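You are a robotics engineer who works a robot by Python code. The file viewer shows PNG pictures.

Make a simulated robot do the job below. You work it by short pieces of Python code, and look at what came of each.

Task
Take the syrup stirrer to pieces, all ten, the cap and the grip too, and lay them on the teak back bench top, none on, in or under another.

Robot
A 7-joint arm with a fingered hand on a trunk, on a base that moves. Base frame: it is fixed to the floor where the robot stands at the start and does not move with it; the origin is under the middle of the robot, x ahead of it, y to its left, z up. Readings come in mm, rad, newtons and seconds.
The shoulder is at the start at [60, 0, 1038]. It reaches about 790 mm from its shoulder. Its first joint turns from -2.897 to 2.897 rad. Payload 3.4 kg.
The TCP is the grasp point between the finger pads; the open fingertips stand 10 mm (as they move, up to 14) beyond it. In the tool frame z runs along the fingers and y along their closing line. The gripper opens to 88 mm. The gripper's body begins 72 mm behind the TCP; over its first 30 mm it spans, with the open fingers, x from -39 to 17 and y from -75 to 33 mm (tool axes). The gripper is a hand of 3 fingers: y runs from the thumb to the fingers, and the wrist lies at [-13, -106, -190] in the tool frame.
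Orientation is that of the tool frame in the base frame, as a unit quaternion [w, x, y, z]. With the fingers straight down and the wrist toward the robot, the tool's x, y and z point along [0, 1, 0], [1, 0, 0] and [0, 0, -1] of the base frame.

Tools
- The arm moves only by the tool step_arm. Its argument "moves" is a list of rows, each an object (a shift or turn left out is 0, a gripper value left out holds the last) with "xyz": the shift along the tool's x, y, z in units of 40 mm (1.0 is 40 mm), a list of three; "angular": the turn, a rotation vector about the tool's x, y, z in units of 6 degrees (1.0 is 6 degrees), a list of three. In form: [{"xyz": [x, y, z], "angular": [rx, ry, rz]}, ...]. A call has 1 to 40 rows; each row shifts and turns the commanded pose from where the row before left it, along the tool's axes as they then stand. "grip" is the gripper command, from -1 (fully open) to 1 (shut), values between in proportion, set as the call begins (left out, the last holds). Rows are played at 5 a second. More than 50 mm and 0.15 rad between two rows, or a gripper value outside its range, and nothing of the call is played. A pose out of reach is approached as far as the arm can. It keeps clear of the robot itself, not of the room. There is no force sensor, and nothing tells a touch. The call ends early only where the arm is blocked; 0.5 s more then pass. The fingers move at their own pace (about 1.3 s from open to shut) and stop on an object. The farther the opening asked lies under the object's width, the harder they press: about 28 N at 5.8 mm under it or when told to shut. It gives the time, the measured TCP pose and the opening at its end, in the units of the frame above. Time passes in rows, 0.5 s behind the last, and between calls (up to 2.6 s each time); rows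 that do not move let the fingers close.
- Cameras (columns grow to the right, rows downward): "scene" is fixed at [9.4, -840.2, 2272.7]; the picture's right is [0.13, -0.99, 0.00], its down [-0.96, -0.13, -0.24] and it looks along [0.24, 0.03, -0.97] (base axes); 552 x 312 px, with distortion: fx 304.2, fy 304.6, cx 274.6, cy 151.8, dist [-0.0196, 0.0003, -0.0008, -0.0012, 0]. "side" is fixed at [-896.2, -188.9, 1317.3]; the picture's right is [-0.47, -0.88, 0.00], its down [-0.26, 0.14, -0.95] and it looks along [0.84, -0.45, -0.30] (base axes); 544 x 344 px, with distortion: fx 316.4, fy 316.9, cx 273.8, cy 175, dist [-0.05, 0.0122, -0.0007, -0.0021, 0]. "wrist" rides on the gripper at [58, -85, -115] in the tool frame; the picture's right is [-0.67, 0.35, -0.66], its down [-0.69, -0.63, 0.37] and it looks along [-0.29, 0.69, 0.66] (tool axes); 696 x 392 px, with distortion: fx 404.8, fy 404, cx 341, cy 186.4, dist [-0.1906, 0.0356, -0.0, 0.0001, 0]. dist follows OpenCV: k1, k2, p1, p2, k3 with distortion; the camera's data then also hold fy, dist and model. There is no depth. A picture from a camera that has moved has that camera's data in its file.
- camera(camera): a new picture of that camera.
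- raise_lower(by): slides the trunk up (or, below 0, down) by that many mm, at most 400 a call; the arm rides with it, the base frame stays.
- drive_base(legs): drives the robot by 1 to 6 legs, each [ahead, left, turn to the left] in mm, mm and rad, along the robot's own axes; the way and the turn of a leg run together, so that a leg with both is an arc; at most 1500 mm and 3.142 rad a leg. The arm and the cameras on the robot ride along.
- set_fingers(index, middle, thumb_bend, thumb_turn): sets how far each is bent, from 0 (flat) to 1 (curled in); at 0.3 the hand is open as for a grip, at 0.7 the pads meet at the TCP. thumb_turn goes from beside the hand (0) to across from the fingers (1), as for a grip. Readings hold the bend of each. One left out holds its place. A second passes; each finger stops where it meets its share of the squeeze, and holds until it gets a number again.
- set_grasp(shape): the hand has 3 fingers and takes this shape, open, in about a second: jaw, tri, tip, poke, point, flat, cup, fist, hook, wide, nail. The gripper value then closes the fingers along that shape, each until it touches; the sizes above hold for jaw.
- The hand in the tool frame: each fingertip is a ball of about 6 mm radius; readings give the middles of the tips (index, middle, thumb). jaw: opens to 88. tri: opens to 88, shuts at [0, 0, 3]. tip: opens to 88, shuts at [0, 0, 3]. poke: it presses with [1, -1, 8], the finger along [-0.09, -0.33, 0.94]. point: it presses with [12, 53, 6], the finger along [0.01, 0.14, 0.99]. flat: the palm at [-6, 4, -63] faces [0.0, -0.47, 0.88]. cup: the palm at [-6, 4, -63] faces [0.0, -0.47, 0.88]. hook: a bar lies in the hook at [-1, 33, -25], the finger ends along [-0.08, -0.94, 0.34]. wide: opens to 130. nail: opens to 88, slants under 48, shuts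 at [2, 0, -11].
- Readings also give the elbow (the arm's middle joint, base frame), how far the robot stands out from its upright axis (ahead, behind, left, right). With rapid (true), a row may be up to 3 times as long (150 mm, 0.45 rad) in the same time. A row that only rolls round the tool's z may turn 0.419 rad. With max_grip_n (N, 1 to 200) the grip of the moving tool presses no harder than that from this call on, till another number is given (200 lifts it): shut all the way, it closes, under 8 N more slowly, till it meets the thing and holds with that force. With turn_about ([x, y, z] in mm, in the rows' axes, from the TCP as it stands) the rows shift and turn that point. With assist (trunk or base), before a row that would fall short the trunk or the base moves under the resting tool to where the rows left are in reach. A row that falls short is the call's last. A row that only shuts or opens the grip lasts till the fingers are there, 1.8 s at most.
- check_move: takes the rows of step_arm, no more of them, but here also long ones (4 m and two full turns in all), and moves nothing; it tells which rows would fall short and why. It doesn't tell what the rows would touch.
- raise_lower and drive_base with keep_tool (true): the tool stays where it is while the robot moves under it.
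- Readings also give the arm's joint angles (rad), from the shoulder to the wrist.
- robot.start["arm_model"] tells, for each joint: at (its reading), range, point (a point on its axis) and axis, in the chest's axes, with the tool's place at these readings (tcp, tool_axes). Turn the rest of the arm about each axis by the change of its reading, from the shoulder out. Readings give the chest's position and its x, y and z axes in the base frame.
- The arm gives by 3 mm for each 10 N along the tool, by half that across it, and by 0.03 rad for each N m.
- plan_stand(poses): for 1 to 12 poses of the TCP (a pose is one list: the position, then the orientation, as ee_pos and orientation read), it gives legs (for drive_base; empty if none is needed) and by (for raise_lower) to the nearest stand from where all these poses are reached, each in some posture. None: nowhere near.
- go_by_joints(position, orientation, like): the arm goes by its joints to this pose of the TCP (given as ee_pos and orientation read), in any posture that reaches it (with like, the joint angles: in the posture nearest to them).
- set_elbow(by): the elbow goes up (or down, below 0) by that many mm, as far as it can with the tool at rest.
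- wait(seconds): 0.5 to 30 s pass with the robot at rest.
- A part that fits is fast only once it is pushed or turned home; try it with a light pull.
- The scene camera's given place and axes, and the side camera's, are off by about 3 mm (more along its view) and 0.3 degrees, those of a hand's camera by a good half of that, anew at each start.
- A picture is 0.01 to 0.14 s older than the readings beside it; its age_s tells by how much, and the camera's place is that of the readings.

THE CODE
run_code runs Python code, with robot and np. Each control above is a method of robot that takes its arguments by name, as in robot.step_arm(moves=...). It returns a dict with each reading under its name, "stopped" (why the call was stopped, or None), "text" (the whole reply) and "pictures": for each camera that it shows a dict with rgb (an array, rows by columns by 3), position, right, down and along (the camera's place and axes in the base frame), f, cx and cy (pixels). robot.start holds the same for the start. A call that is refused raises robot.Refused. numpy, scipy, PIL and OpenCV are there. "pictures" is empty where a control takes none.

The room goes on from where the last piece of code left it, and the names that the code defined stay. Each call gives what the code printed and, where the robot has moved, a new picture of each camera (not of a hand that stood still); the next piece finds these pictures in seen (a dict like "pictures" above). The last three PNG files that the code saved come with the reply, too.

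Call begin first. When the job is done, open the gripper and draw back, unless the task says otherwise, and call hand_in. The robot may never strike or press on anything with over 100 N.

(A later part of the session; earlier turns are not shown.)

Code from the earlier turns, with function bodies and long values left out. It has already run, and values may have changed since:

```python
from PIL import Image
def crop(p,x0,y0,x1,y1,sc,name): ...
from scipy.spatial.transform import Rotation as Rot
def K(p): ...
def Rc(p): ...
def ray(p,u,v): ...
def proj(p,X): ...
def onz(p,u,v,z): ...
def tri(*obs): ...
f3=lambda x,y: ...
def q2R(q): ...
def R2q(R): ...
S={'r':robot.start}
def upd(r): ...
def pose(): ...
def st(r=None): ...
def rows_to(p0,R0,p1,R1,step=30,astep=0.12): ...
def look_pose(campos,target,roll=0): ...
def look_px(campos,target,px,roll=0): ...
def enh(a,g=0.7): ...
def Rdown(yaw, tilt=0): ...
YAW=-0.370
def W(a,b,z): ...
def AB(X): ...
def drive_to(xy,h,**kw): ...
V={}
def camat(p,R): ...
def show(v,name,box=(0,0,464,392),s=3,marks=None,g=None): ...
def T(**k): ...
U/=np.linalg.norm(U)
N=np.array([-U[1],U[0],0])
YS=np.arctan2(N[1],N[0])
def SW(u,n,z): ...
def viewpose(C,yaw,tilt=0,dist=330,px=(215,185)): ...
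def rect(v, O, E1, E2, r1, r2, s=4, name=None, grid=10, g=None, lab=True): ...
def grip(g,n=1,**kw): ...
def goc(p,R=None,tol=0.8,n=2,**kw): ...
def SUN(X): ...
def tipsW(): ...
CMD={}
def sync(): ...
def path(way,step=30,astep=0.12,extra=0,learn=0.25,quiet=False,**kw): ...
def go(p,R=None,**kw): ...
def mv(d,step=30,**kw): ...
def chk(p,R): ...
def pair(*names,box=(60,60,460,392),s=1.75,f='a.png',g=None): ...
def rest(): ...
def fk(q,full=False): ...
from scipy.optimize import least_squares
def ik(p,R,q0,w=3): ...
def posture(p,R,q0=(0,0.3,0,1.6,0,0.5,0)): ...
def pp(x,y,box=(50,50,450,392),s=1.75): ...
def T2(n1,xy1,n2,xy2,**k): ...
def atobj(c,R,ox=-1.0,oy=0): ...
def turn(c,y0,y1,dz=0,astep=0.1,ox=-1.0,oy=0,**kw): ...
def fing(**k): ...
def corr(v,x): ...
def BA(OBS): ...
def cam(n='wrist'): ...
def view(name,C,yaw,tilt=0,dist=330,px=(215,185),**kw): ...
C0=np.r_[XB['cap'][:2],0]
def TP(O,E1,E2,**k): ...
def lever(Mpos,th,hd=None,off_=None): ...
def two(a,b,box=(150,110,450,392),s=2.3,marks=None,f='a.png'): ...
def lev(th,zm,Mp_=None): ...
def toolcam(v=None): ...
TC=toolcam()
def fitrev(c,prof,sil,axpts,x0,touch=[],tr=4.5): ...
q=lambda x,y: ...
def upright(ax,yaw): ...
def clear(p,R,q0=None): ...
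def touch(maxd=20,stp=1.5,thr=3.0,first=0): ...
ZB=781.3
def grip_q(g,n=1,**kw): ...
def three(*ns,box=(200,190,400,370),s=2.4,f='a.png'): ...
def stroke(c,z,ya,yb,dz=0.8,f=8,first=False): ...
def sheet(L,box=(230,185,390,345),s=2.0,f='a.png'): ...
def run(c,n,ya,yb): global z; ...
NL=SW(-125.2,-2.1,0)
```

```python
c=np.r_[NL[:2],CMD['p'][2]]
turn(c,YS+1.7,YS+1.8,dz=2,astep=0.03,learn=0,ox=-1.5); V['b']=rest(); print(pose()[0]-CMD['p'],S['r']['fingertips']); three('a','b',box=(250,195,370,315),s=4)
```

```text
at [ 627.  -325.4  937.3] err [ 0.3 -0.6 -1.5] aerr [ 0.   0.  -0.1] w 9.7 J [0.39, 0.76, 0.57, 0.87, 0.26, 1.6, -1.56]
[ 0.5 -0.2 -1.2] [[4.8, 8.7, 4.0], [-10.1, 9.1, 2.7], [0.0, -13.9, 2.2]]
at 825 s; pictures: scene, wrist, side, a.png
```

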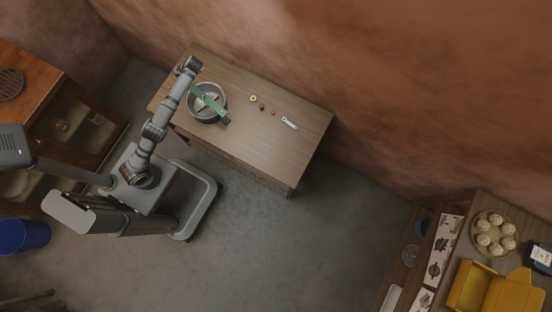

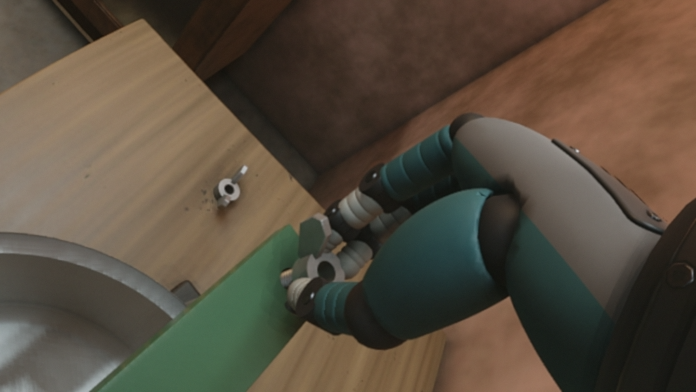

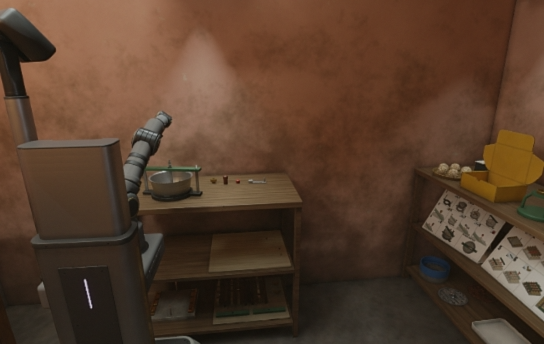

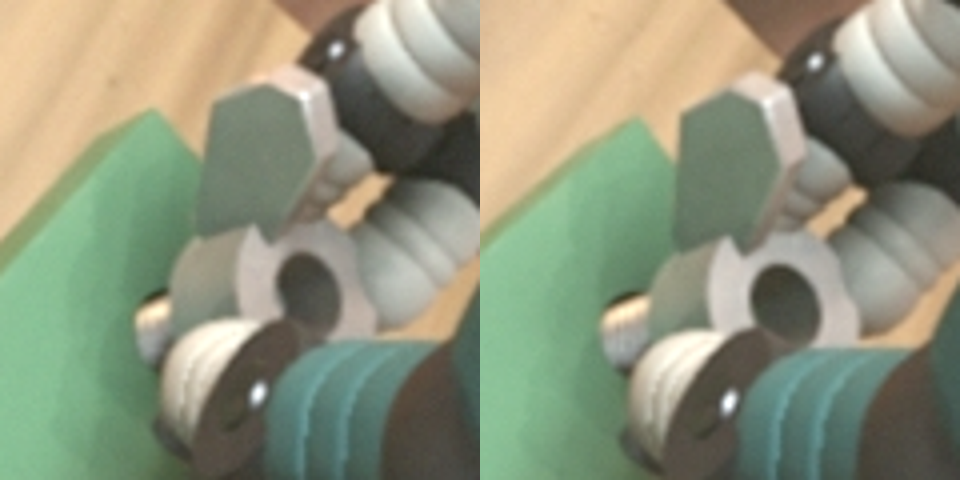

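```python
mv([0,0,8],step=1.5); mv([0,0,30],step=6); V['a']=rest()
R=Rdown(YAW+0.05); p=W(70,240,ZB+11.5); clear(p,R,[-0.3,0.8,0,1.2,0,0.7,0])
path([(W(150,170,1000),Rdown(YS+0.9)),(W(70,200,990),R),(p+[0,0,100],R)],step=25,astep=0.1); go(p+[0,0,8],R,step=12); V['b']=rest(); print(S['r']['fingertips']); three('a','b',box=(230,180,390,340),s=3)
```

```text
at [ 627.6 -324.9  944.3] err [ 0.9 -0.1 -2.5] aerr [ 0.   0.  -0.1] w 8.3 J [0.38, 0.76, 0.57, 0.83, 0.26, 1.62, -1.54]
at [ 627.5 -324.5  974.9] err [ 0.8  0.3 -1.9] aerr [ 0.   0.  -0.1] w 8.2 J [0.32, 0.81, 0.57, 0.65, 0.25, 1.74, -1.48]
cam [ 16.3 152.2 907.8] joints [[144.0, -142.0, 1117.0], [120.0, -42.0, 1093.0], [88.0, 135.0, 983.0], [86.0, 177.0, 927.0]] e 0.1
at [ 717.3 -249.8  891.6] err [ 0.9  1.3 -1.2] aerr [0.1 0.1 0.1] w 9.3 J [-0.06, 0.48, 0.32, 1.39, -0.45, 0.7, 0.5]
at [ 717.  -249.8  798.9] err [ 0.6  1.3 -1.9] aerr [0.1 0.1 0.1] w 10.8 J [-0.13, 0.58, 0.21, 1.53, -0.56, 0.46, 0.65]
[[4.7, 8.9, 4.5], [-9.1, 9.6, 3.4], [-0.2, -14.3, 2.1]]
at 835 s; pictures: scene, wrist, side, a.png
```

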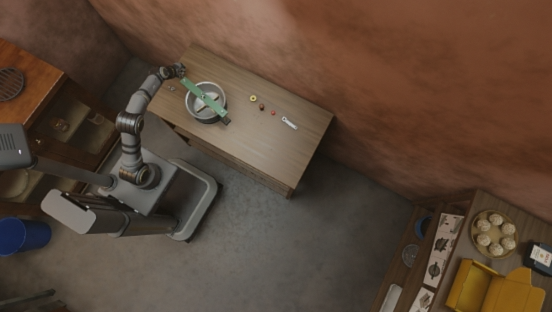

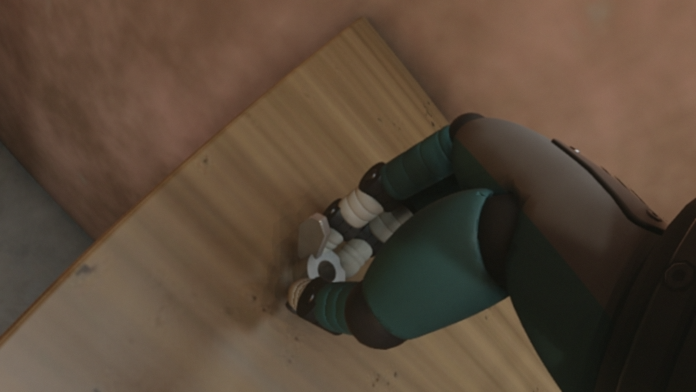

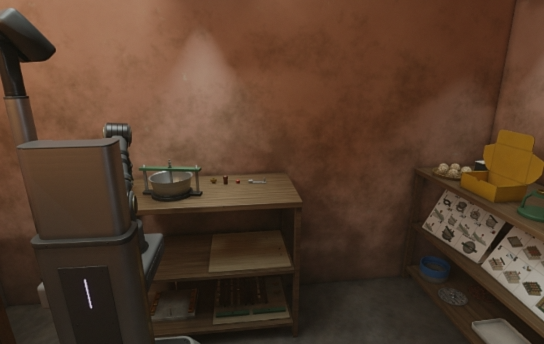

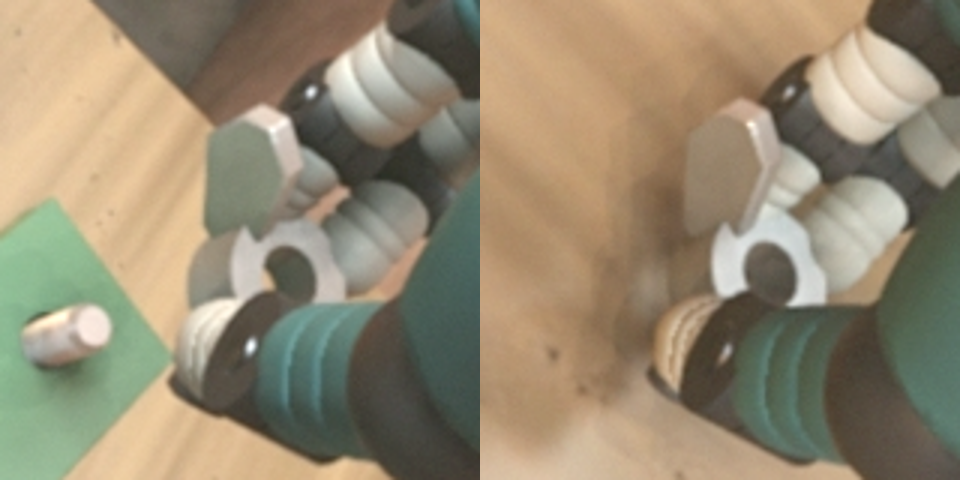

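```python
CMD['p']=CMD['p']+[0,0,-1]
ok=touch(7.6,1.5,thr=2.0,first=4); print(ok,tipsW())
zt=pose()[0][2]
mv([0,0,max(792,zt)-CMD['p'][2]]); V['a']=rest(); grip(0.45,2); grip(0.2,1); mv([0,0,45],step=8); V['b']=rest(); three('a','b',box=(180,150,420,392),s=2.2)
```

```text
[(793.5, -0.3), (792.5, 0.2), (792.2, 1.4), (790.9, 1.6), (789.6, 1.8)]
False [[ 728.9 -248.1  786.6]
 [ 724.9 -262.7  786.2]
 [ 705.1 -247.2  787.9]]
at [ 717.5 -250.3  790.7] err [ 0.9  0.4 -1.3] aerr [0.  0.1 0.2] w 10.8 J [-0.14, 0.6, 0.2, 1.53, -0.57, 0.44, 0.66]
grip 0.45 w 24.0 tips [[4.9, 19.4, 2.8], [-10.6, 17.5, 3.3], [0.1, -18.7, 3.2]] bend [0.58, 0.59, 0.59, 1.0] pos [717.6, -250.3, 791.0] None
grip 0.2 w 34.0 tips [[5.0, 22.6, 3.1], [-10.0, 23.3, 3.8], [0.1, -24.2, 3.1]] bend [0.54, 0.54, 0.55, 1.0] pos [717.6, -250.3, 790.9] None
at [ 716.5 -250.7  837.1] err [-0.1  0.   0.1] aerr [0.1 0.1 0.2] w 33.7 J [-0.1, 0.53, 0.25, 1.49, -0.51, 0.55, 0.58]
at 845 s; pictures: scene, wrist, side, a.png
```

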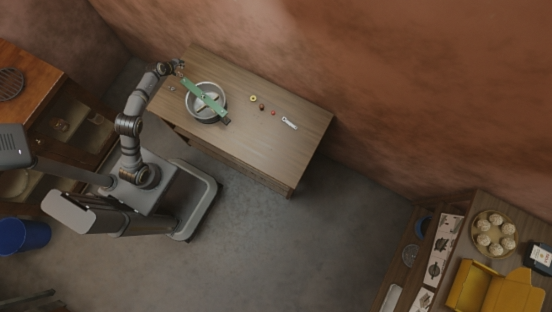

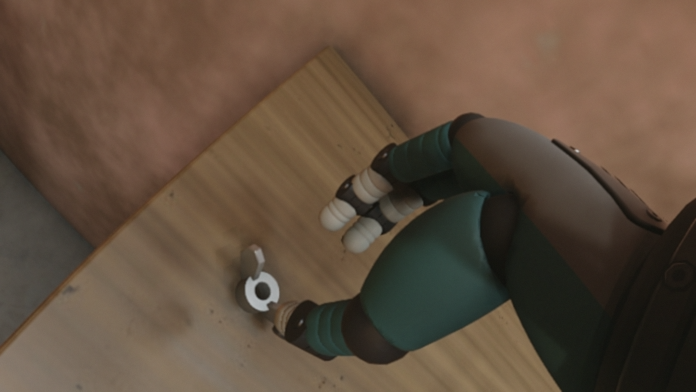

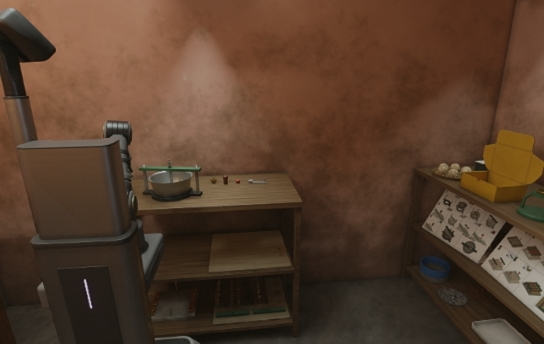

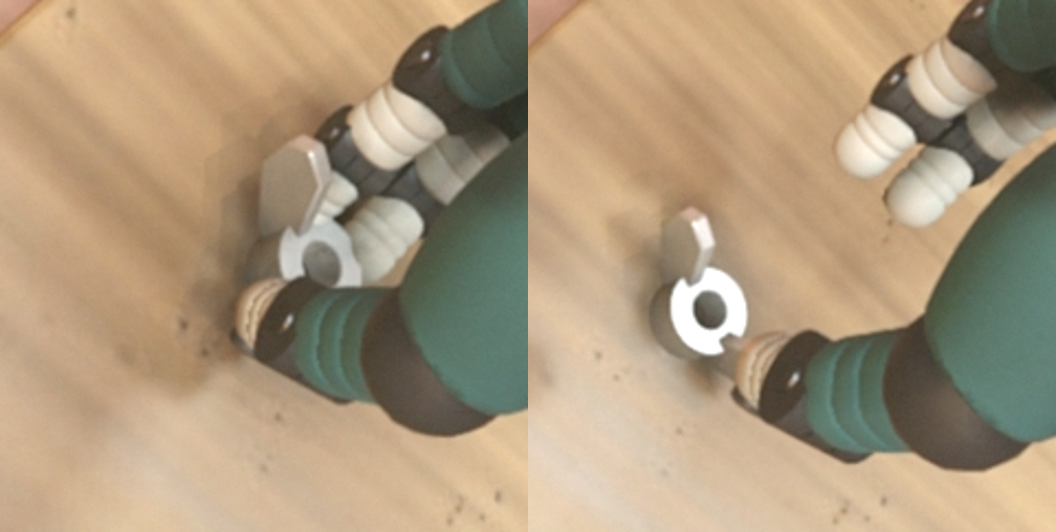

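```python
path([(W(70,200,1000),None),(W(200,80,1090),Rdown(YAW))],step=30)
drive_to(W(340,-360,0),-0.383); sync()
view('t1',SW(0,0,912),YS+0.6,-0.25,300,(215,190)); view('t2',SW(0,0,912),YS-0.7,-0.15,300,(200,170))
Image.fromarray(np.vstack([rect(V[n],C0+[0,0,911],U,N,(-160,160),(-35,35),4.3) for n in('t1','t2')])).save('a.png')
```

```text
at [ 519.7 -315.6 1091.2] err [-0.6 -1.2  1.2] aerr [ 0.1  0.1 -0.2] w 34.2 J [0.18, -0.21, 0.15, 1.56, 0.05, 1.15, -0.03]
t 850.0 pos [477.9, -433.8, 1091.3] q [-0.001, 0.827, 0.563, 0.0] w 34.2 J [0.183, -0.206, 0.154, 1.555, 0.054, 1.147, -0.031] base [62.9, -285.2, -0.374] trunk [-391.0, 199.0] stopped None
at [ 520.9 -469.8 1060.6] err [ 0.5 -0.  -1.4] aerr [0.2 0.1 0.2] w 34.2 J [0.18, 0.26, 0.12, 1.07, 0.16, 1.47, -0.48]
at [ 494.6 -388.  1057.1] err [0.7 1.4 0.9] aerr [-0.1  0.  -0.2] w 34.2 J [-0.12, 0.03, 0.23, 1.39, -0.47, 1.55, 1.19]
at 855 s; pictures: scene, wrist, side, a.png
```

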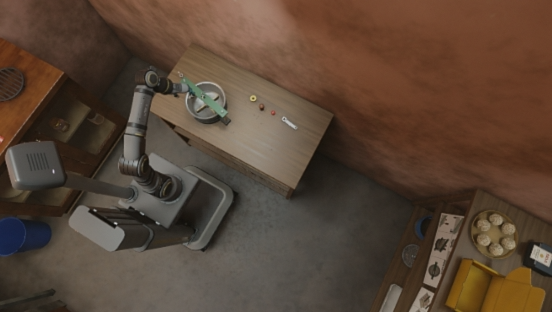

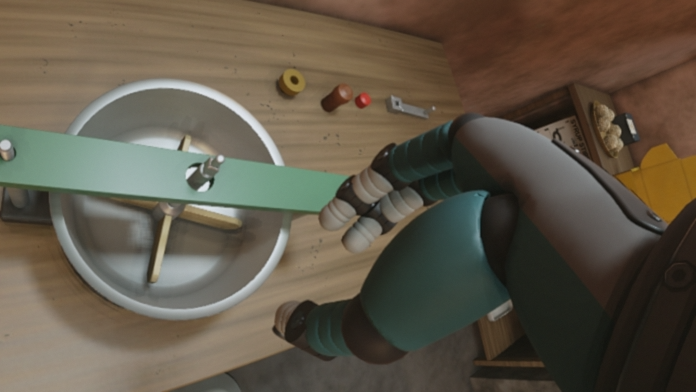

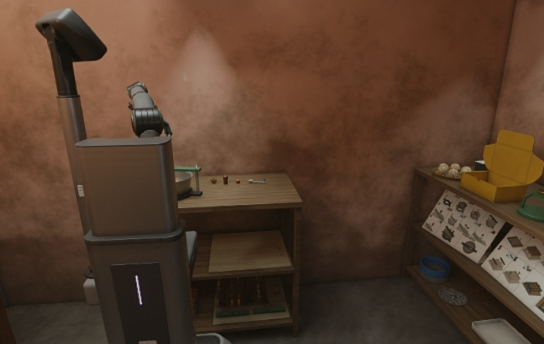

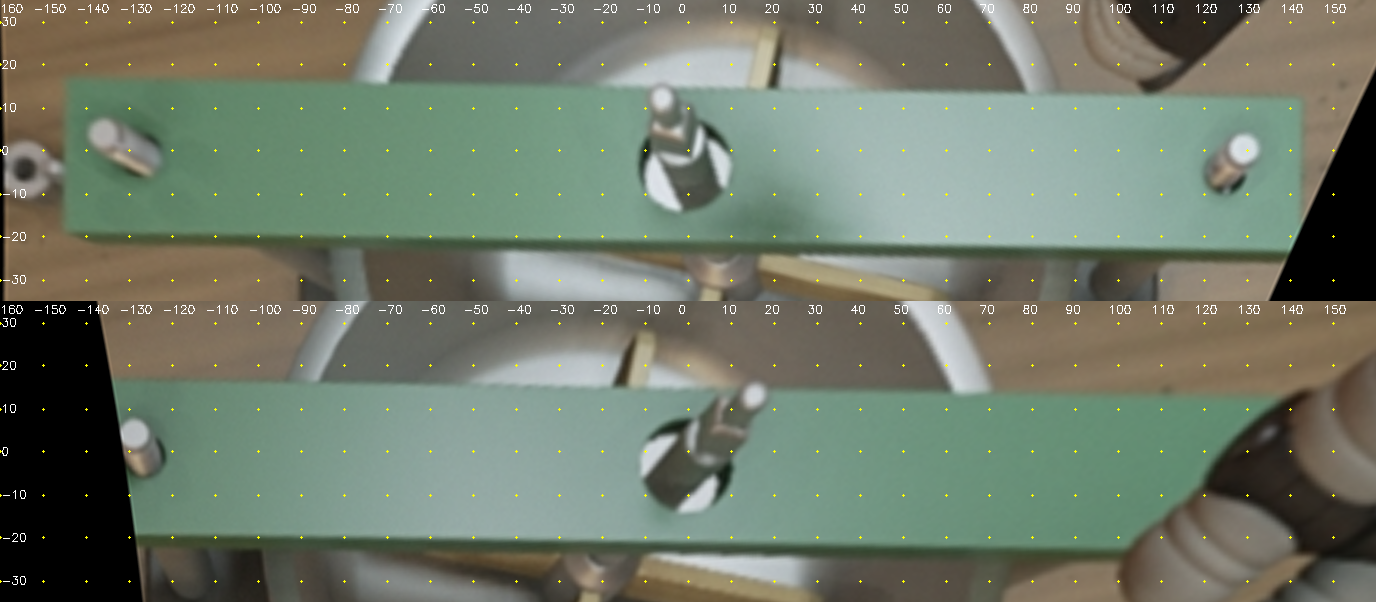

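```python
BR=SW(-0.7,-3.3,0); R=Rdown(YS-0.015); grip(-0.35)
go(atobj(BR+[0,0,985],R),R); go(atobj(BR+[0,0,909.7],R),R,step=8); V['a0']=rest()
grip(1,4,max_grip_n=25); V['a']=rest()
mv([0,0,6],step=1.5); V['b']=rest(); print(S['r']['fingertips'],pose()[0]-CMD['p'])
Image.fromarray(np.hstack([show(V[n],None,(0,0,500,392),1.4,g=0.8) for n in 'ab'])).save('a.png')
```

```text
grip -0.35 w 59.3 tips [[4.5, 35.9, 3.7], [-9.2, 35.6, 3.1], [-0.2, -37.3, 2.6]] bend [0.43, 0.43, 0.44, 0.99] pos [494.4, -388.3, 1056.8] None
at [ 561.7 -429.6  983. ] err [ 0.1 -0.2 -2. ] aerr [-0.2  0.   0. ] w 59.5 J [-0.02, 0.04, 0.15, 1.65, -0.3, 0.86, 0.49]
at [ 562.1 -428.8  909.2] err [ 0.5  0.6 -0.5] aerr [-0.2  0.1 -0.1] w 59.5 J [-0.03, 0.08, 0.14, 1.85, -0.39, 0.64, 0.62]
grip 1 w 26.3 tips [[6.4, 19.7, 3.4], [-8.5, 19.7, 3.7], [-0.5, -22.4, 3.6]] bend [0.58, 0.57, 0.55, 1.0] pos [561.6, -428.2, 908.4] None
at [ 562.7 -428.3  913.1] err [ 1.   0.9 -2.5] aerr [-0.1 -0.1  0. ] w 26.1 J [-0.03, 0.07, 0.14, 1.84, -0.39, 0.65, 0.61]
[[6.4, 19.7, 3.4], [-8.5, 19.7, 3.7], [1.1, -22.0, 2.3]] [ 0.8  0.5 -2.3]
at 865 s; pictures: scene, wrist, side, a.png
```

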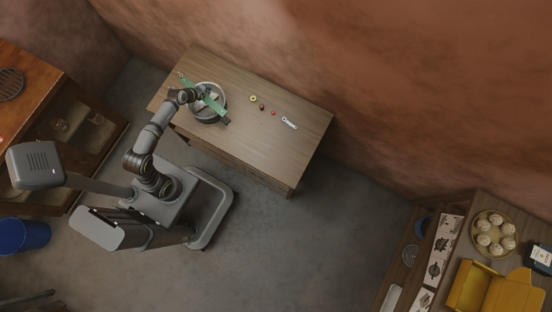

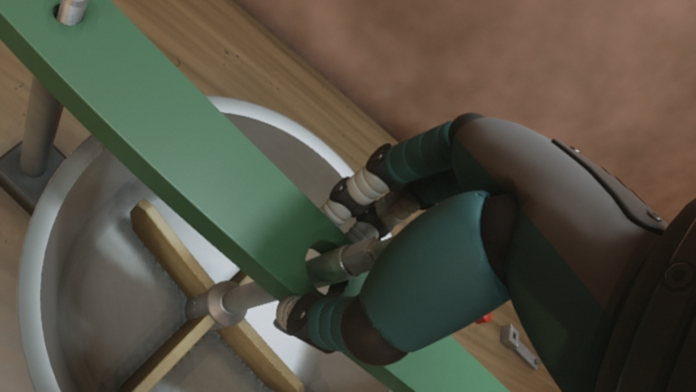

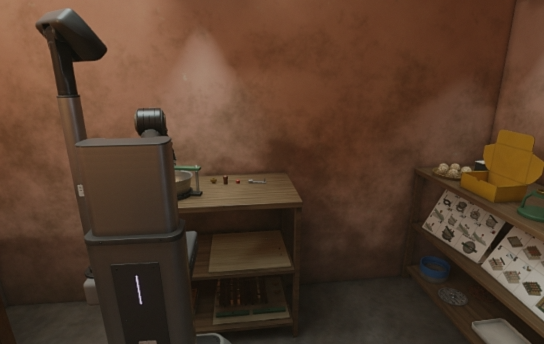

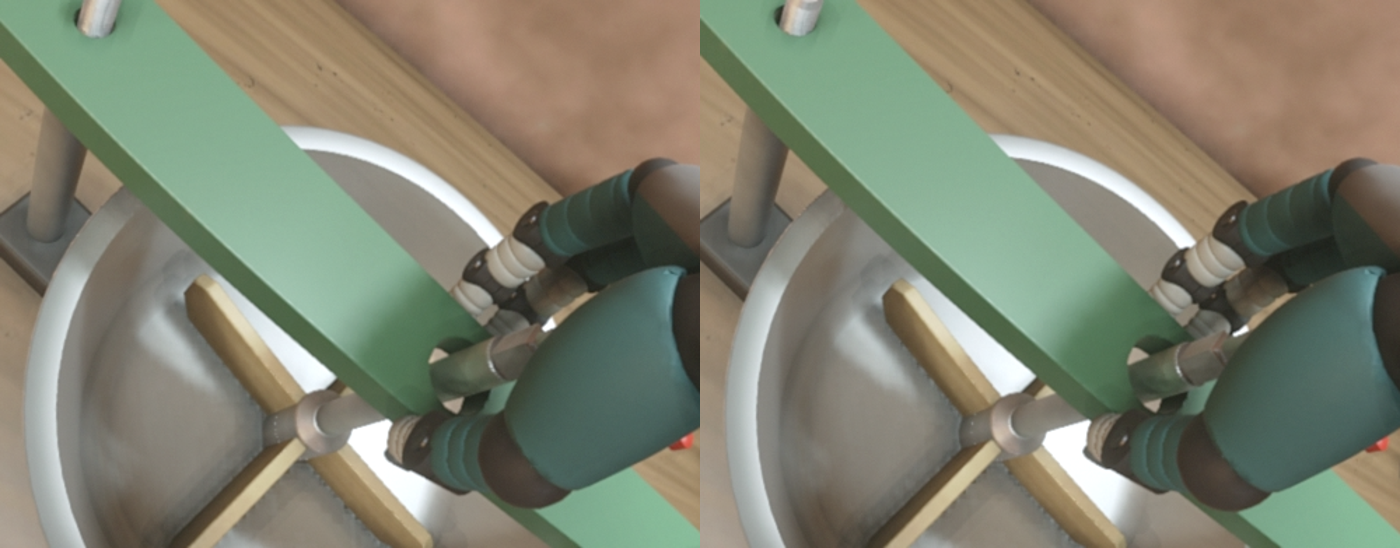

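```python
for i in range(4):
    mv([0,0,7],step=1.8,quiet=True,extra=1); e=pose()[0]-CMD['p']; print(pose()[0],e,S['r']['gripper_width'])
    if e[2]<-4.5: break
V['a']=rest(); Image.fromarray(np.hstack([show(V[n],None,(0,0,500,392),1.4,g=0.8) for n in 'ba'])).save('a.png')
```

```text
[ 563.5 -429.1  920. ] [ 1.8  0.1 -2.6] 25.4
[ 563.  -428.2  928.4] [ 1.3  1.  -1.2] 25.5
[ 562.5 -428.4  936.2] [ 0.8  0.8 -0.4] 25.5
[ 562.5 -429.8  943.2] [ 0.8 -0.6 -0.4] 25.5
at 871 s; pictures: scene, wrist, side, a.png
```

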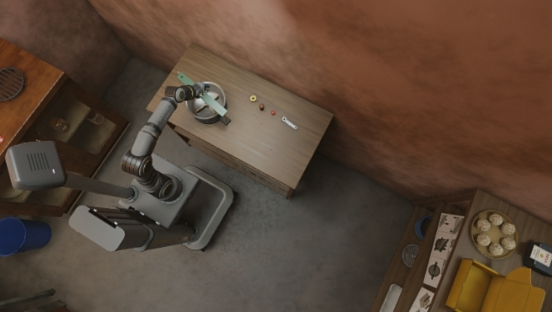

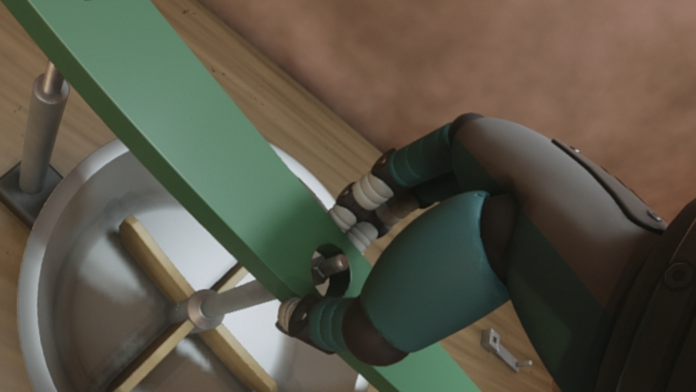

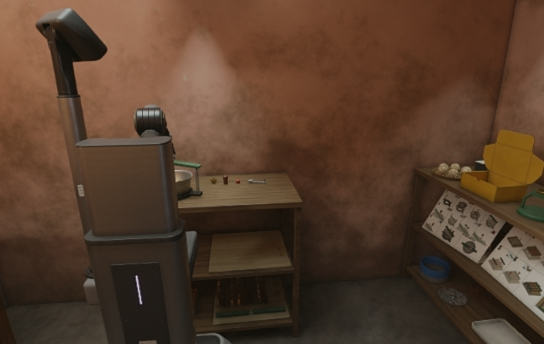

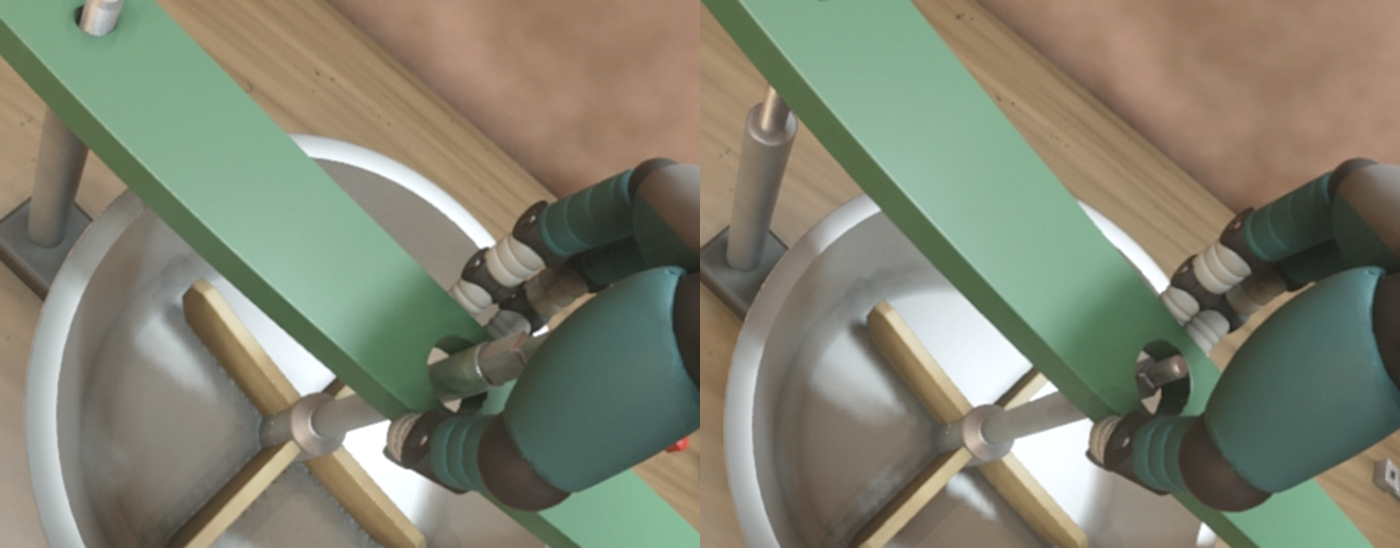

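```python
sv=cam('side'); crop(sv,150,135,230,205,9,'a.png')
print(S['r']['fingertips'])
def tipstool(): return np.array(S['r']['fingertips'])
def toTool(v,u,vv,zt):
    o,d=ray(TC,u,vv); return o+d*(zt-o[2])/d[2]
```

```text
[[4.8, 19.6, 2.8], [-8.5, 19.7, 3.7], [0.0, -22.2, 1.5]]
at 871 s; pictures: a.png
```

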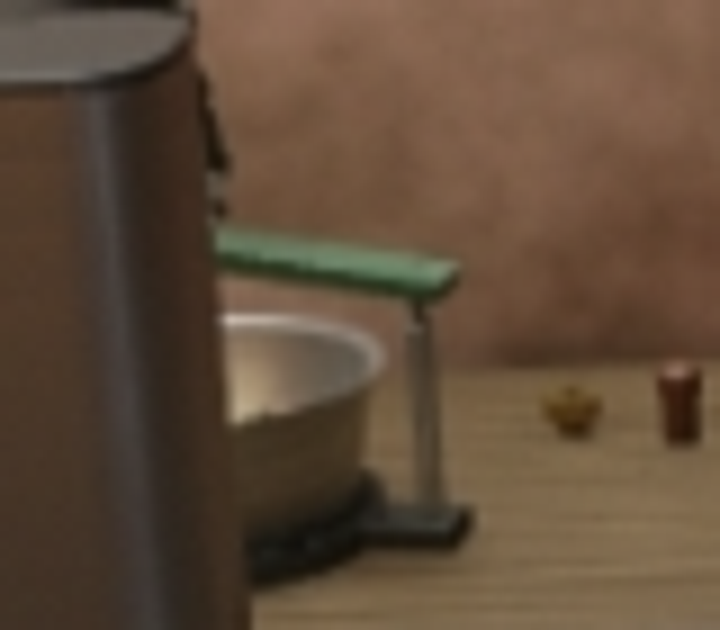

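```python
R1=Rot.from_rotvec(-N*np.radians(7)).as_matrix()@CMD['R']
go(CMD['p']+[0,0,3]+U*0.8,R1,astep=0.02,learn=0); V['b']=rest(); print(S['r']['fingertips'],pose()[0]-CMD['p'])
sv=cam('side'); crop(sv,150,135,230,205,6,'a.png')
```

```text
at [ 560.7 -430.6  944.7] err [-0.6 -0.7 -1.9] aerr [-0.  -0.1  0. ] w 25.2 J [-0.07, 0.08, 0.16, 1.73, -0.49, 0.82, 0.63]
[[6.7, 19.4, 3.0], [-9.9, 20.6, 2.6], [0.0, -22.2, 1.5]] [-0.6 -0.8 -1.9]
at 873 s; pictures: scene, wrist, side, a.png
```

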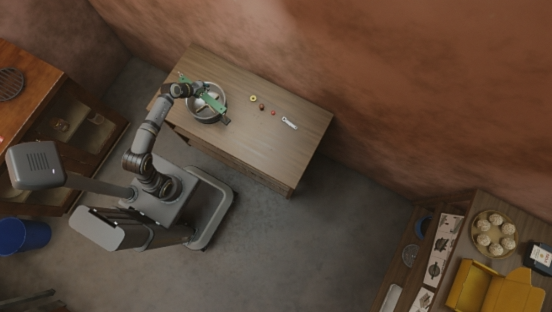

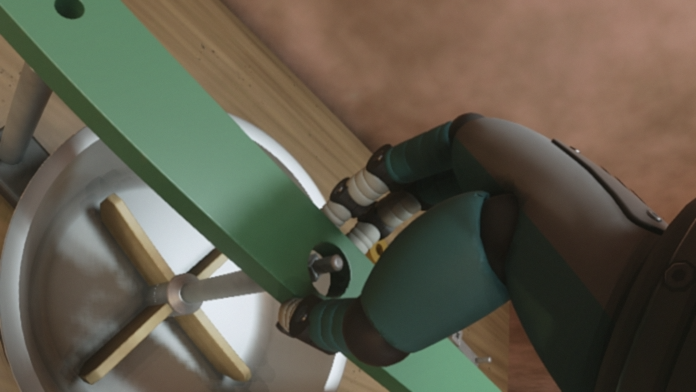

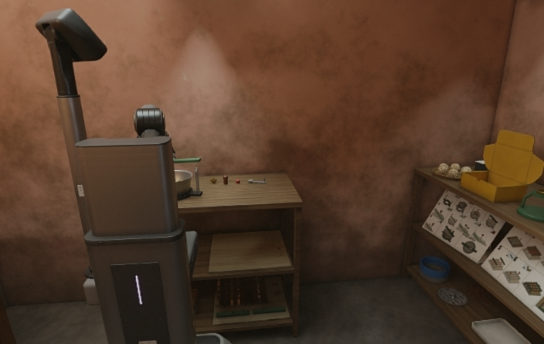

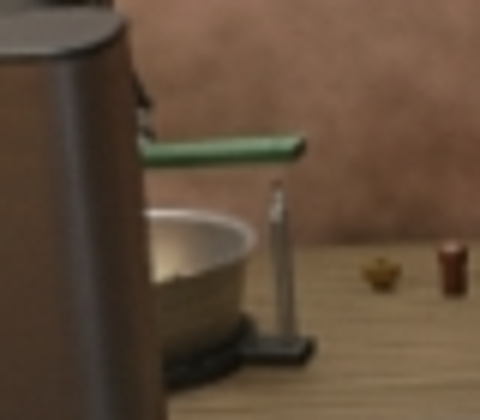

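```python
R1=Rot.from_rotvec(N*np.radians(4)).as_matrix()@CMD['R']
go(CMD['p']+[0,0,8],R1,astep=0.02,step=2,learn=0); mv([0,0,20],step=3); mv([0,0,40],step=8); V['b']=rest(); print(S['r']['fingertips'])
sv=cam('side'); crop(sv,150,125,230,195,6,'a.png')
```

```text
at [ 560.8 -428.8  954.9] err [-0.5  1.1  0.3] aerr [ 0.  -0.   0.1] w 25.2 J [-0.04, 0.06, 0.15, 1.73, -0.39, 0.8, 0.56]
at [ 559.7 -428.8  973.9] err [-1.6  1.1 -0.7] aerr [ 0.  -0.   0.1] w 25.2 J [-0.04, 0.05, 0.15, 1.68, -0.37, 0.86, 0.53]
at [ 560.1 -428.9 1014.2] err [-1.2  1.  -0.4] aerr [ 0.  -0.   0.1] w 25.2 J [-0.04, 0.05, 0.15, 1.54, -0.34, 0.98, 0.48]
[[6.1, 19.0, 3.5], [-9.2, 19.8, 3.3], [1.4, -21.3, 2.4]]
at 879 s; pictures: scene, wrist, side, a.png
```

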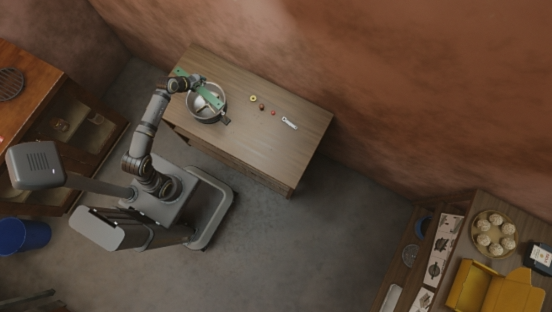

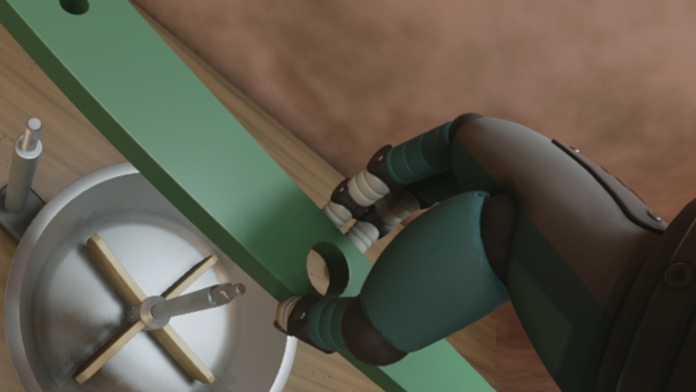

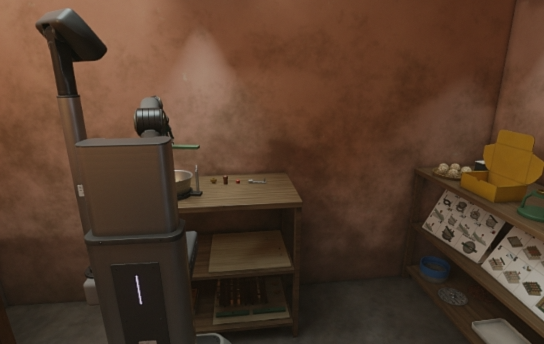

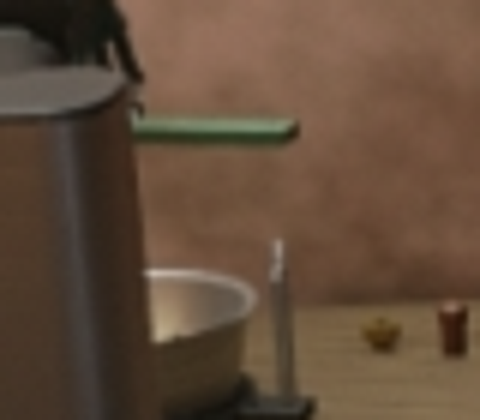

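```python
tiltR=Rot.from_rotvec(-N*np.radians(2)).as_matrix()@Rdown(YS)
RB=Rot.from_rotvec([0,0,YAW-YS]).as_matrix()@tiltR
go(W(330,130,1030),RB,step=15,astep=0.05)
drive_to(W(620,-340,0),-0.374); sync(); print(AB(np.r_[S['r']['robot x, y, heading'][:2],0]))
p=W(650,368,ZB+11); clear(p,RB); clear(p+[0,0,100],RB); print(chk(p+[0,0,90],RB).split('\n')[0])
V['a']=rest()
```

```text
at [ 519.6 -453.  1030.2] err [-0.3  0.7  0.2] aerr [-0.1 -0.1  0.2] w 25.4 J [0.04, -0.09, 0.05, 1.64, -0.03, 0.94, 0.0]
t 882.2 pos [431.2, -720.8, 1029.9] q [0.009, 0.824, 0.566, -0.015] w 25.0 J [0.038, -0.087, 0.052, 1.642, -0.033, 0.941, 0.005] base [-28.4, -553.4, -0.382] trunk [-391.0, 199.0] stopped None
[ 621.2 -345.1    0. ]
cam [588.  283.  905.2] joints [[640.0, -46.0, 1033.0], [646.0, 59.0, 1039.0], [656.0, 262.0, 982.0], [658.0, 304.0, 926.0]] e 0.2
cam [ 588.   283.  1005.2] joints [[638.0, -47.0, 1035.0], [645.0, 51.0, 1073.0], [656.0, 261.0, 1082.0], [658.0, 304.0, 1026.0]] e 0.5
every row is in reach
at 883 s; pictures: scene, wrist, side
```

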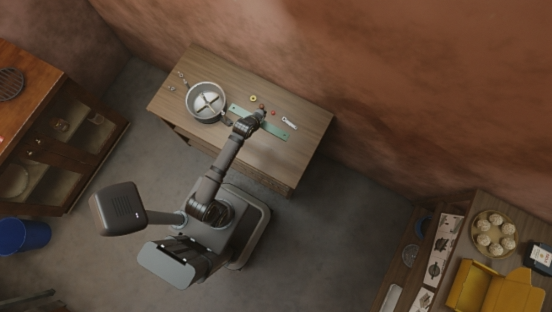

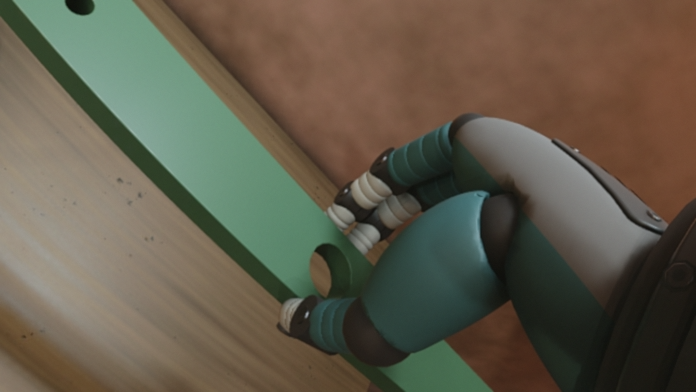

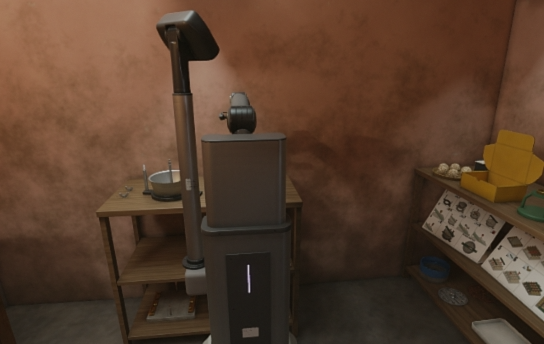

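```python
e=[AB(onz(V['a'],*uv,ZB)) for uv in[(166,0),(250,98),(333,183)]]; print(e)
bb=min(x[1] for x in e)
p=W(650,min(368,bb-60),ZB+11)
go(p+[0,0,110],RB,step=20,astep=0.05); go(p+[0,0,25],RB,step=12); V['b']=rest(); print(S['r']['fingertips'])
```

```text
[array([391.1, 440.4, 781.3]), array([550.6, 431.4, 781.3]), array([706.9, 436.7, 781.3])]
at [ 625.5 -839.1  901.5] err [-0.5 -1.  -0.8] aerr [-0.   0.2  0.2] w 25.0 J [0.06, 1.06, 0.04, 0.37, -0.02, 1.06, -0.08]
at [ 626.1 -838.7  817. ] err [ 0.1 -0.6 -0.3] aerr [0.  0.1 0. ] w 25.0 J [0.07, 0.98, 0.03, 0.79, -0.02, 0.73, -0.07]
[[3.5, 19.9, 3.9], [-9.8, 20.3, 4.7], [0.1, -22.3, 1.7]]
at 888 s; pictures: scene, wrist, side
```

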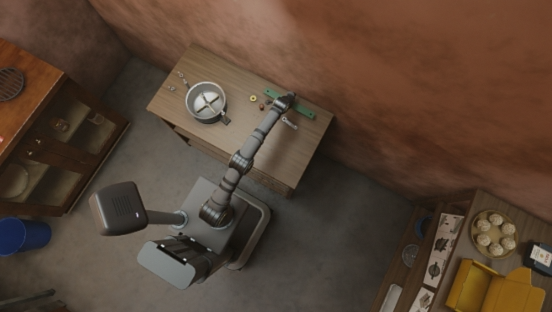

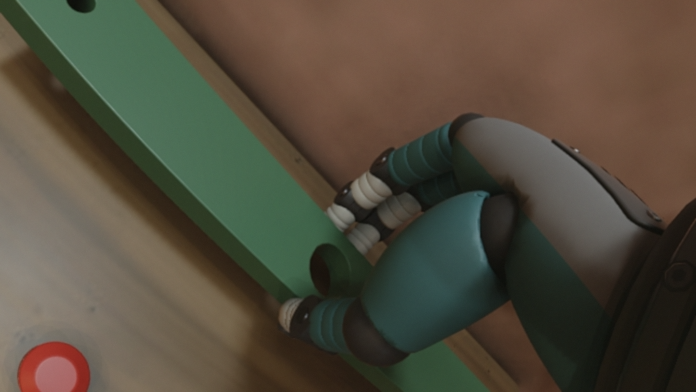

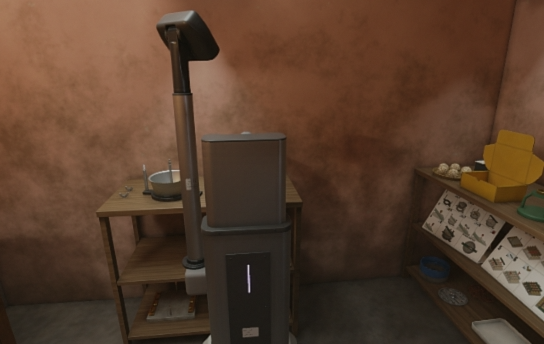

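```python
go(p+[0,0,6],RB,step=4,learn=0)
ok=touch(9,1.5,thr=2.5); print(ok,tipsW()); zt=pose()[0][2]
mv([0,0,max(792,zt)-CMD['p'][2]]); V['a']=rest(); grip(0.0,2); grip(-0.25,1); mv([0,0,50],step=8); V['b']=rest()
Image.fromarray(np.hstack([show(V[n],None,(0,0,500,392),1.2,g=0.8) for n in 'ab'])).save('a.png')
```

```text
at [ 627.2 -838.8  797.7] err [ 1.2 -0.7 -0.6] aerr [0.  0.1 0. ] w 25.0 J [0.07, 1.0, 0.03, 0.82, -0.02, 0.68, -0.07]
[(795.6, -1.2), (794.7, -0.6), (792.6, -1.2), (792.4, 0.1), (791.3, 0.5), (790.9, 1.6)]
False [[ 647.1 -844.6  786.9]
 [ 642.6 -857.1  786.6]
 [ 606.5 -832.4  789.2]]
at [ 628.6 -840.   790.1] err [ 2.6 -1.9 -1.9] aerr [-0.2  0.2  0. ] w 25.0 J [0.07, 1.01, 0.03, 0.82, -0.02, 0.67, -0.07]
grip 0.0 w 43.7 tips [[5.2, 27.8, 4.0], [-9.0, 29.2, 4.2], [0.2, -28.8, 2.1]] bend [0.5, 0.5, 0.5, 1.0] pos [626.7, -840.1, 792.1] None
grip -0.25 w 54.8 tips [[5.1, 33.0, 4.3], [-8.4, 32.7, 3.0], [0.1, -34.4, 2.0]] bend [0.45, 0.45, 0.46, 1.0] pos [626.7, -840.1, 792.1] None
at [ 627.7 -838.8  841.3] err [ 1.7 -0.7 -0.7] aerr [-0.1  0.   0. ] w 54.7 J [0.07, 0.97, 0.03, 0.73, -0.02, 0.8, -0.07]
at 900 s; pictures: scene, wrist, side, a.png
```

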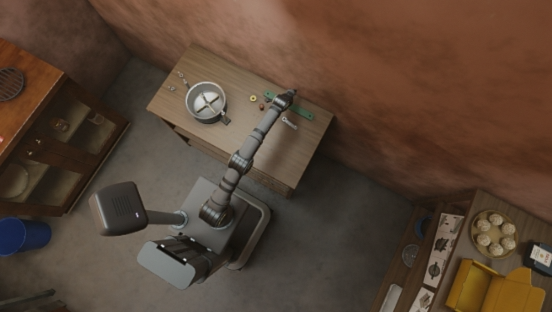

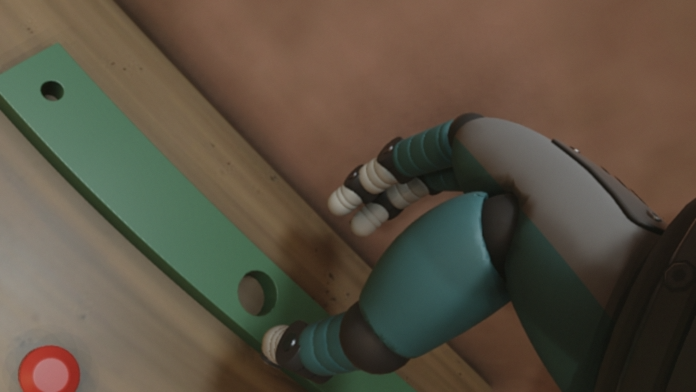

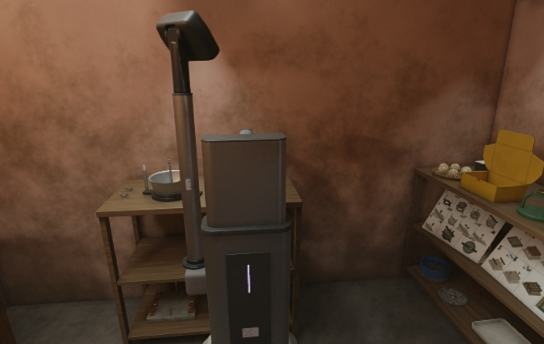

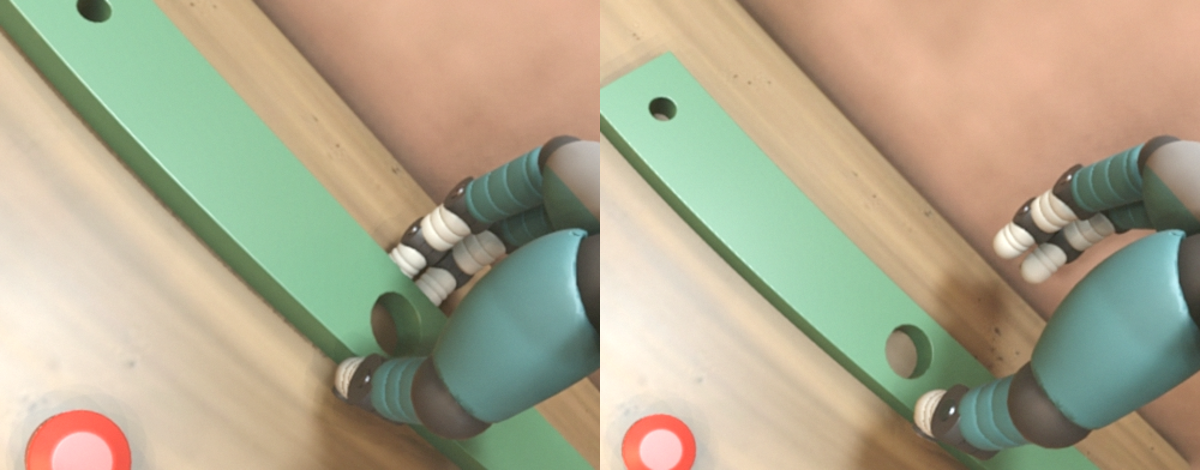

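```python
path([(W(640,330,900),None),(W(620,100,1090),Rdown(YAW))],step=25)
drive_to(W(490,-375,0),-0.382); sync()
view('t1',SW(0,0,880),YS+0.9,-0.1,320,(215,190)); view('t2',SW(0,0,880),YS-0.5,-0.05,320,(200,190))
pair('t1','t2',box=(30,20,430,392),s=1.75)
```

```text
at [ 387.5 -713.2 1088.3] err [ 0.5  0.  -1.7] aerr [-0.3 -0.2  0. ] w 54.7 J [0.07, -0.21, 0.03, 1.57, 0.04, 1.12, -0.05]
t 905.2 pos [405.5, -581.4, 1086.5] q [0.004, 0.826, 0.564, 0.0] w 54.7 J [0.073, -0.209, 0.033, 1.576, 0.037, 1.124, -0.052] base [-7.6, -422.4, -0.378] trunk [-391.0, 199.0] stopped None
at [ 504.6 -489.6 1040.5] err [1.2 0.2 1.2] aerr [-0.1  0.1  0.2] w 54.7 J [-0.06, 0.2, 0.11, 1.25, 0.27, 1.24, -0.59]
at [ 488.5 -385.9 1040.6] err [-0.4  0.   0.9] aerr [-0.1 -0.2 -0.2] w 54.7 J [-0.56, 0.27, 0.21, 1.17, -0.65, 1.61, 1.39]
at 911 s; pictures: scene, wrist, side, a.png
```

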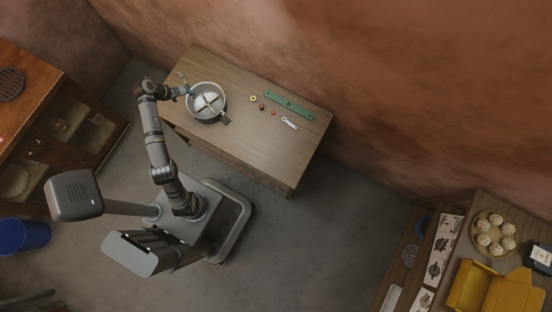

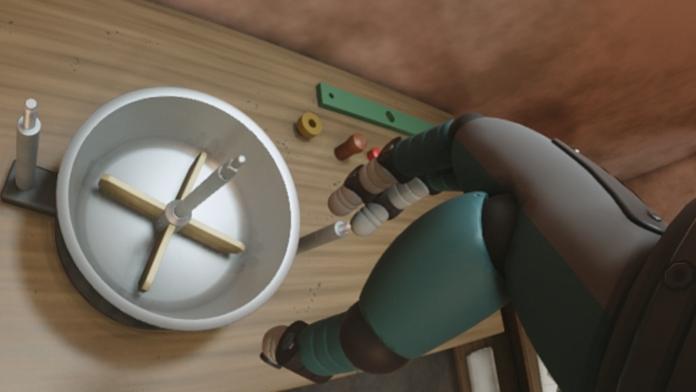

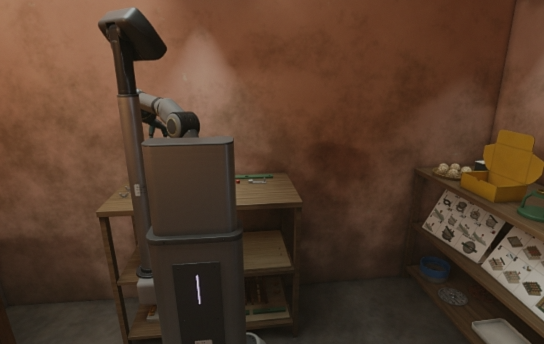

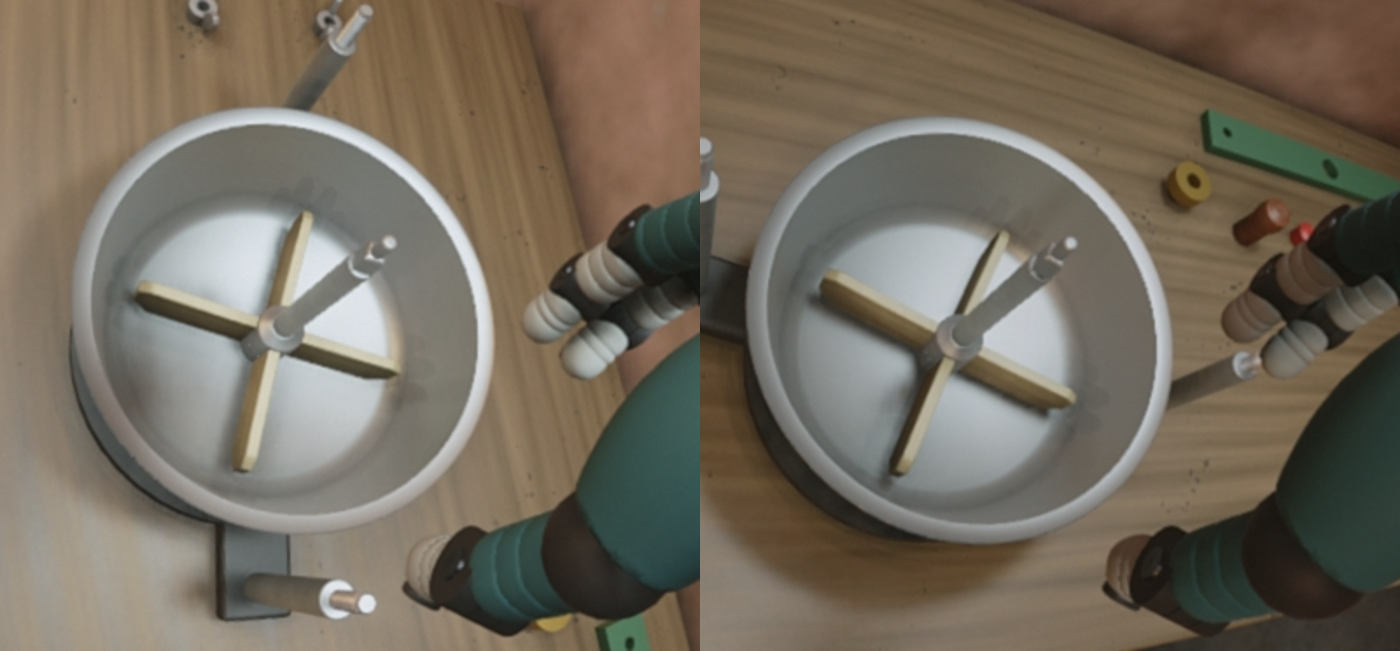

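```python
kw=dict(box=(30,20,430,392),s=1.75)
tip=T2('t1',(389,243),'t2',(1070,244),**kw); hub=T2('t1',(281,327),'t2',(961,337),**kw)
T2('t1',(366,12),'t2',(705,147),**kw)
T2('t1',(146,290),'t2',(903,467),**kw);T2('t1',(305,217),'t2',(833,276),**kw)
def fitcirc(obs,x0):
    def f(x):
        r=[]
        for n,L in obs.items():
            for xy in L:
                P_=onz(V[n],*pp(*xy,**kw),x[2]); r.append(np.linalg.norm(P_[:2]-x[:2])-x[3])
        return r
    s=least_squares(f,x0); print(s.x,SUN(s.x[:3]),np.round(s.fun,1)); return s.x
inn=fitcirc({'t1':[(260,125),(380,165),(450,250),(476,340),(445,430),(380,490),(300,511),(200,484),(125,410),(93,320),(115,225),(180,150)],
 't2':[(950,133),(1060,165),(1130,250),(1155,350),(1130,445),(1070,505),(980,524),(880,495),(805,425),(766,310),(790,215),(860,152)]},[560,-430,865,95])
out=fitcirc({'t1':[(260,107),(385,148),(465,238),(493,340),(460,442),(390,506),(300,532),(190,502),(105,420),(73,310),(100,210),(170,135)],
 't2':[(950,117),(1065,150),(1145,240),(1171,350),(1147,455),(1080,521),(980,543),(870,513),(785,435),(747,310),(775,200),(850,137)]},[560,-430,865,103])
```

```text
[ 560.5 -431.8  949.9] sun [  0.9  -2.9 949.9] ab [294.9 160.  949.9] [0.2, 0.2]
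[ 560.3 -431.2  832.4] sun [  0.5  -3.5 832.4] ab [294.4 159.5 832.4] [0.1, 0.1]
[ 628.8 -325.5  925.1] sun [-125.4   -1.4  925.1] ab [171.1 185.2 925.1] [0.1, 0.1]
[ 512.5 -385.   822.2] sun [-13.3 -68.4 822.2] ab [268.7  98.3 822.2] [0.7, 0.7]
[ 606.8 -383.3  825.6] sun [-64.7  10.6 825.6] ab [233.  185.6 825.6] [0.4, 0.4]
[ 560.8 -430.8  867.9   91.7] [ -0.1  -3.2 867.9] [-0.  -1.9 -3.5 -0.1 -2.9 -2.1 -0.5  0.1 -0.2  0.1 -2.6 -1.5  1.3  5.   0.9 -0.2  0.7  2.1  0.9  0.5  0.4  1.3  1.6  0.9]
[ 560.7 -431.1  871.4   99.9] [  0.2  -3.2 871.4] [-0.1 -1.4 -1.6 -0.1 -2.8 -2.6 -0.2  0.2  0.5 -0.4 -2.8 -2.3  0.1  4.3  2.1 -1.1  1.1  1.6  0.7  1.   1.5  0.9  1.7 -0. ]
at 911 s; pictures: none, as the robot has not moved
```

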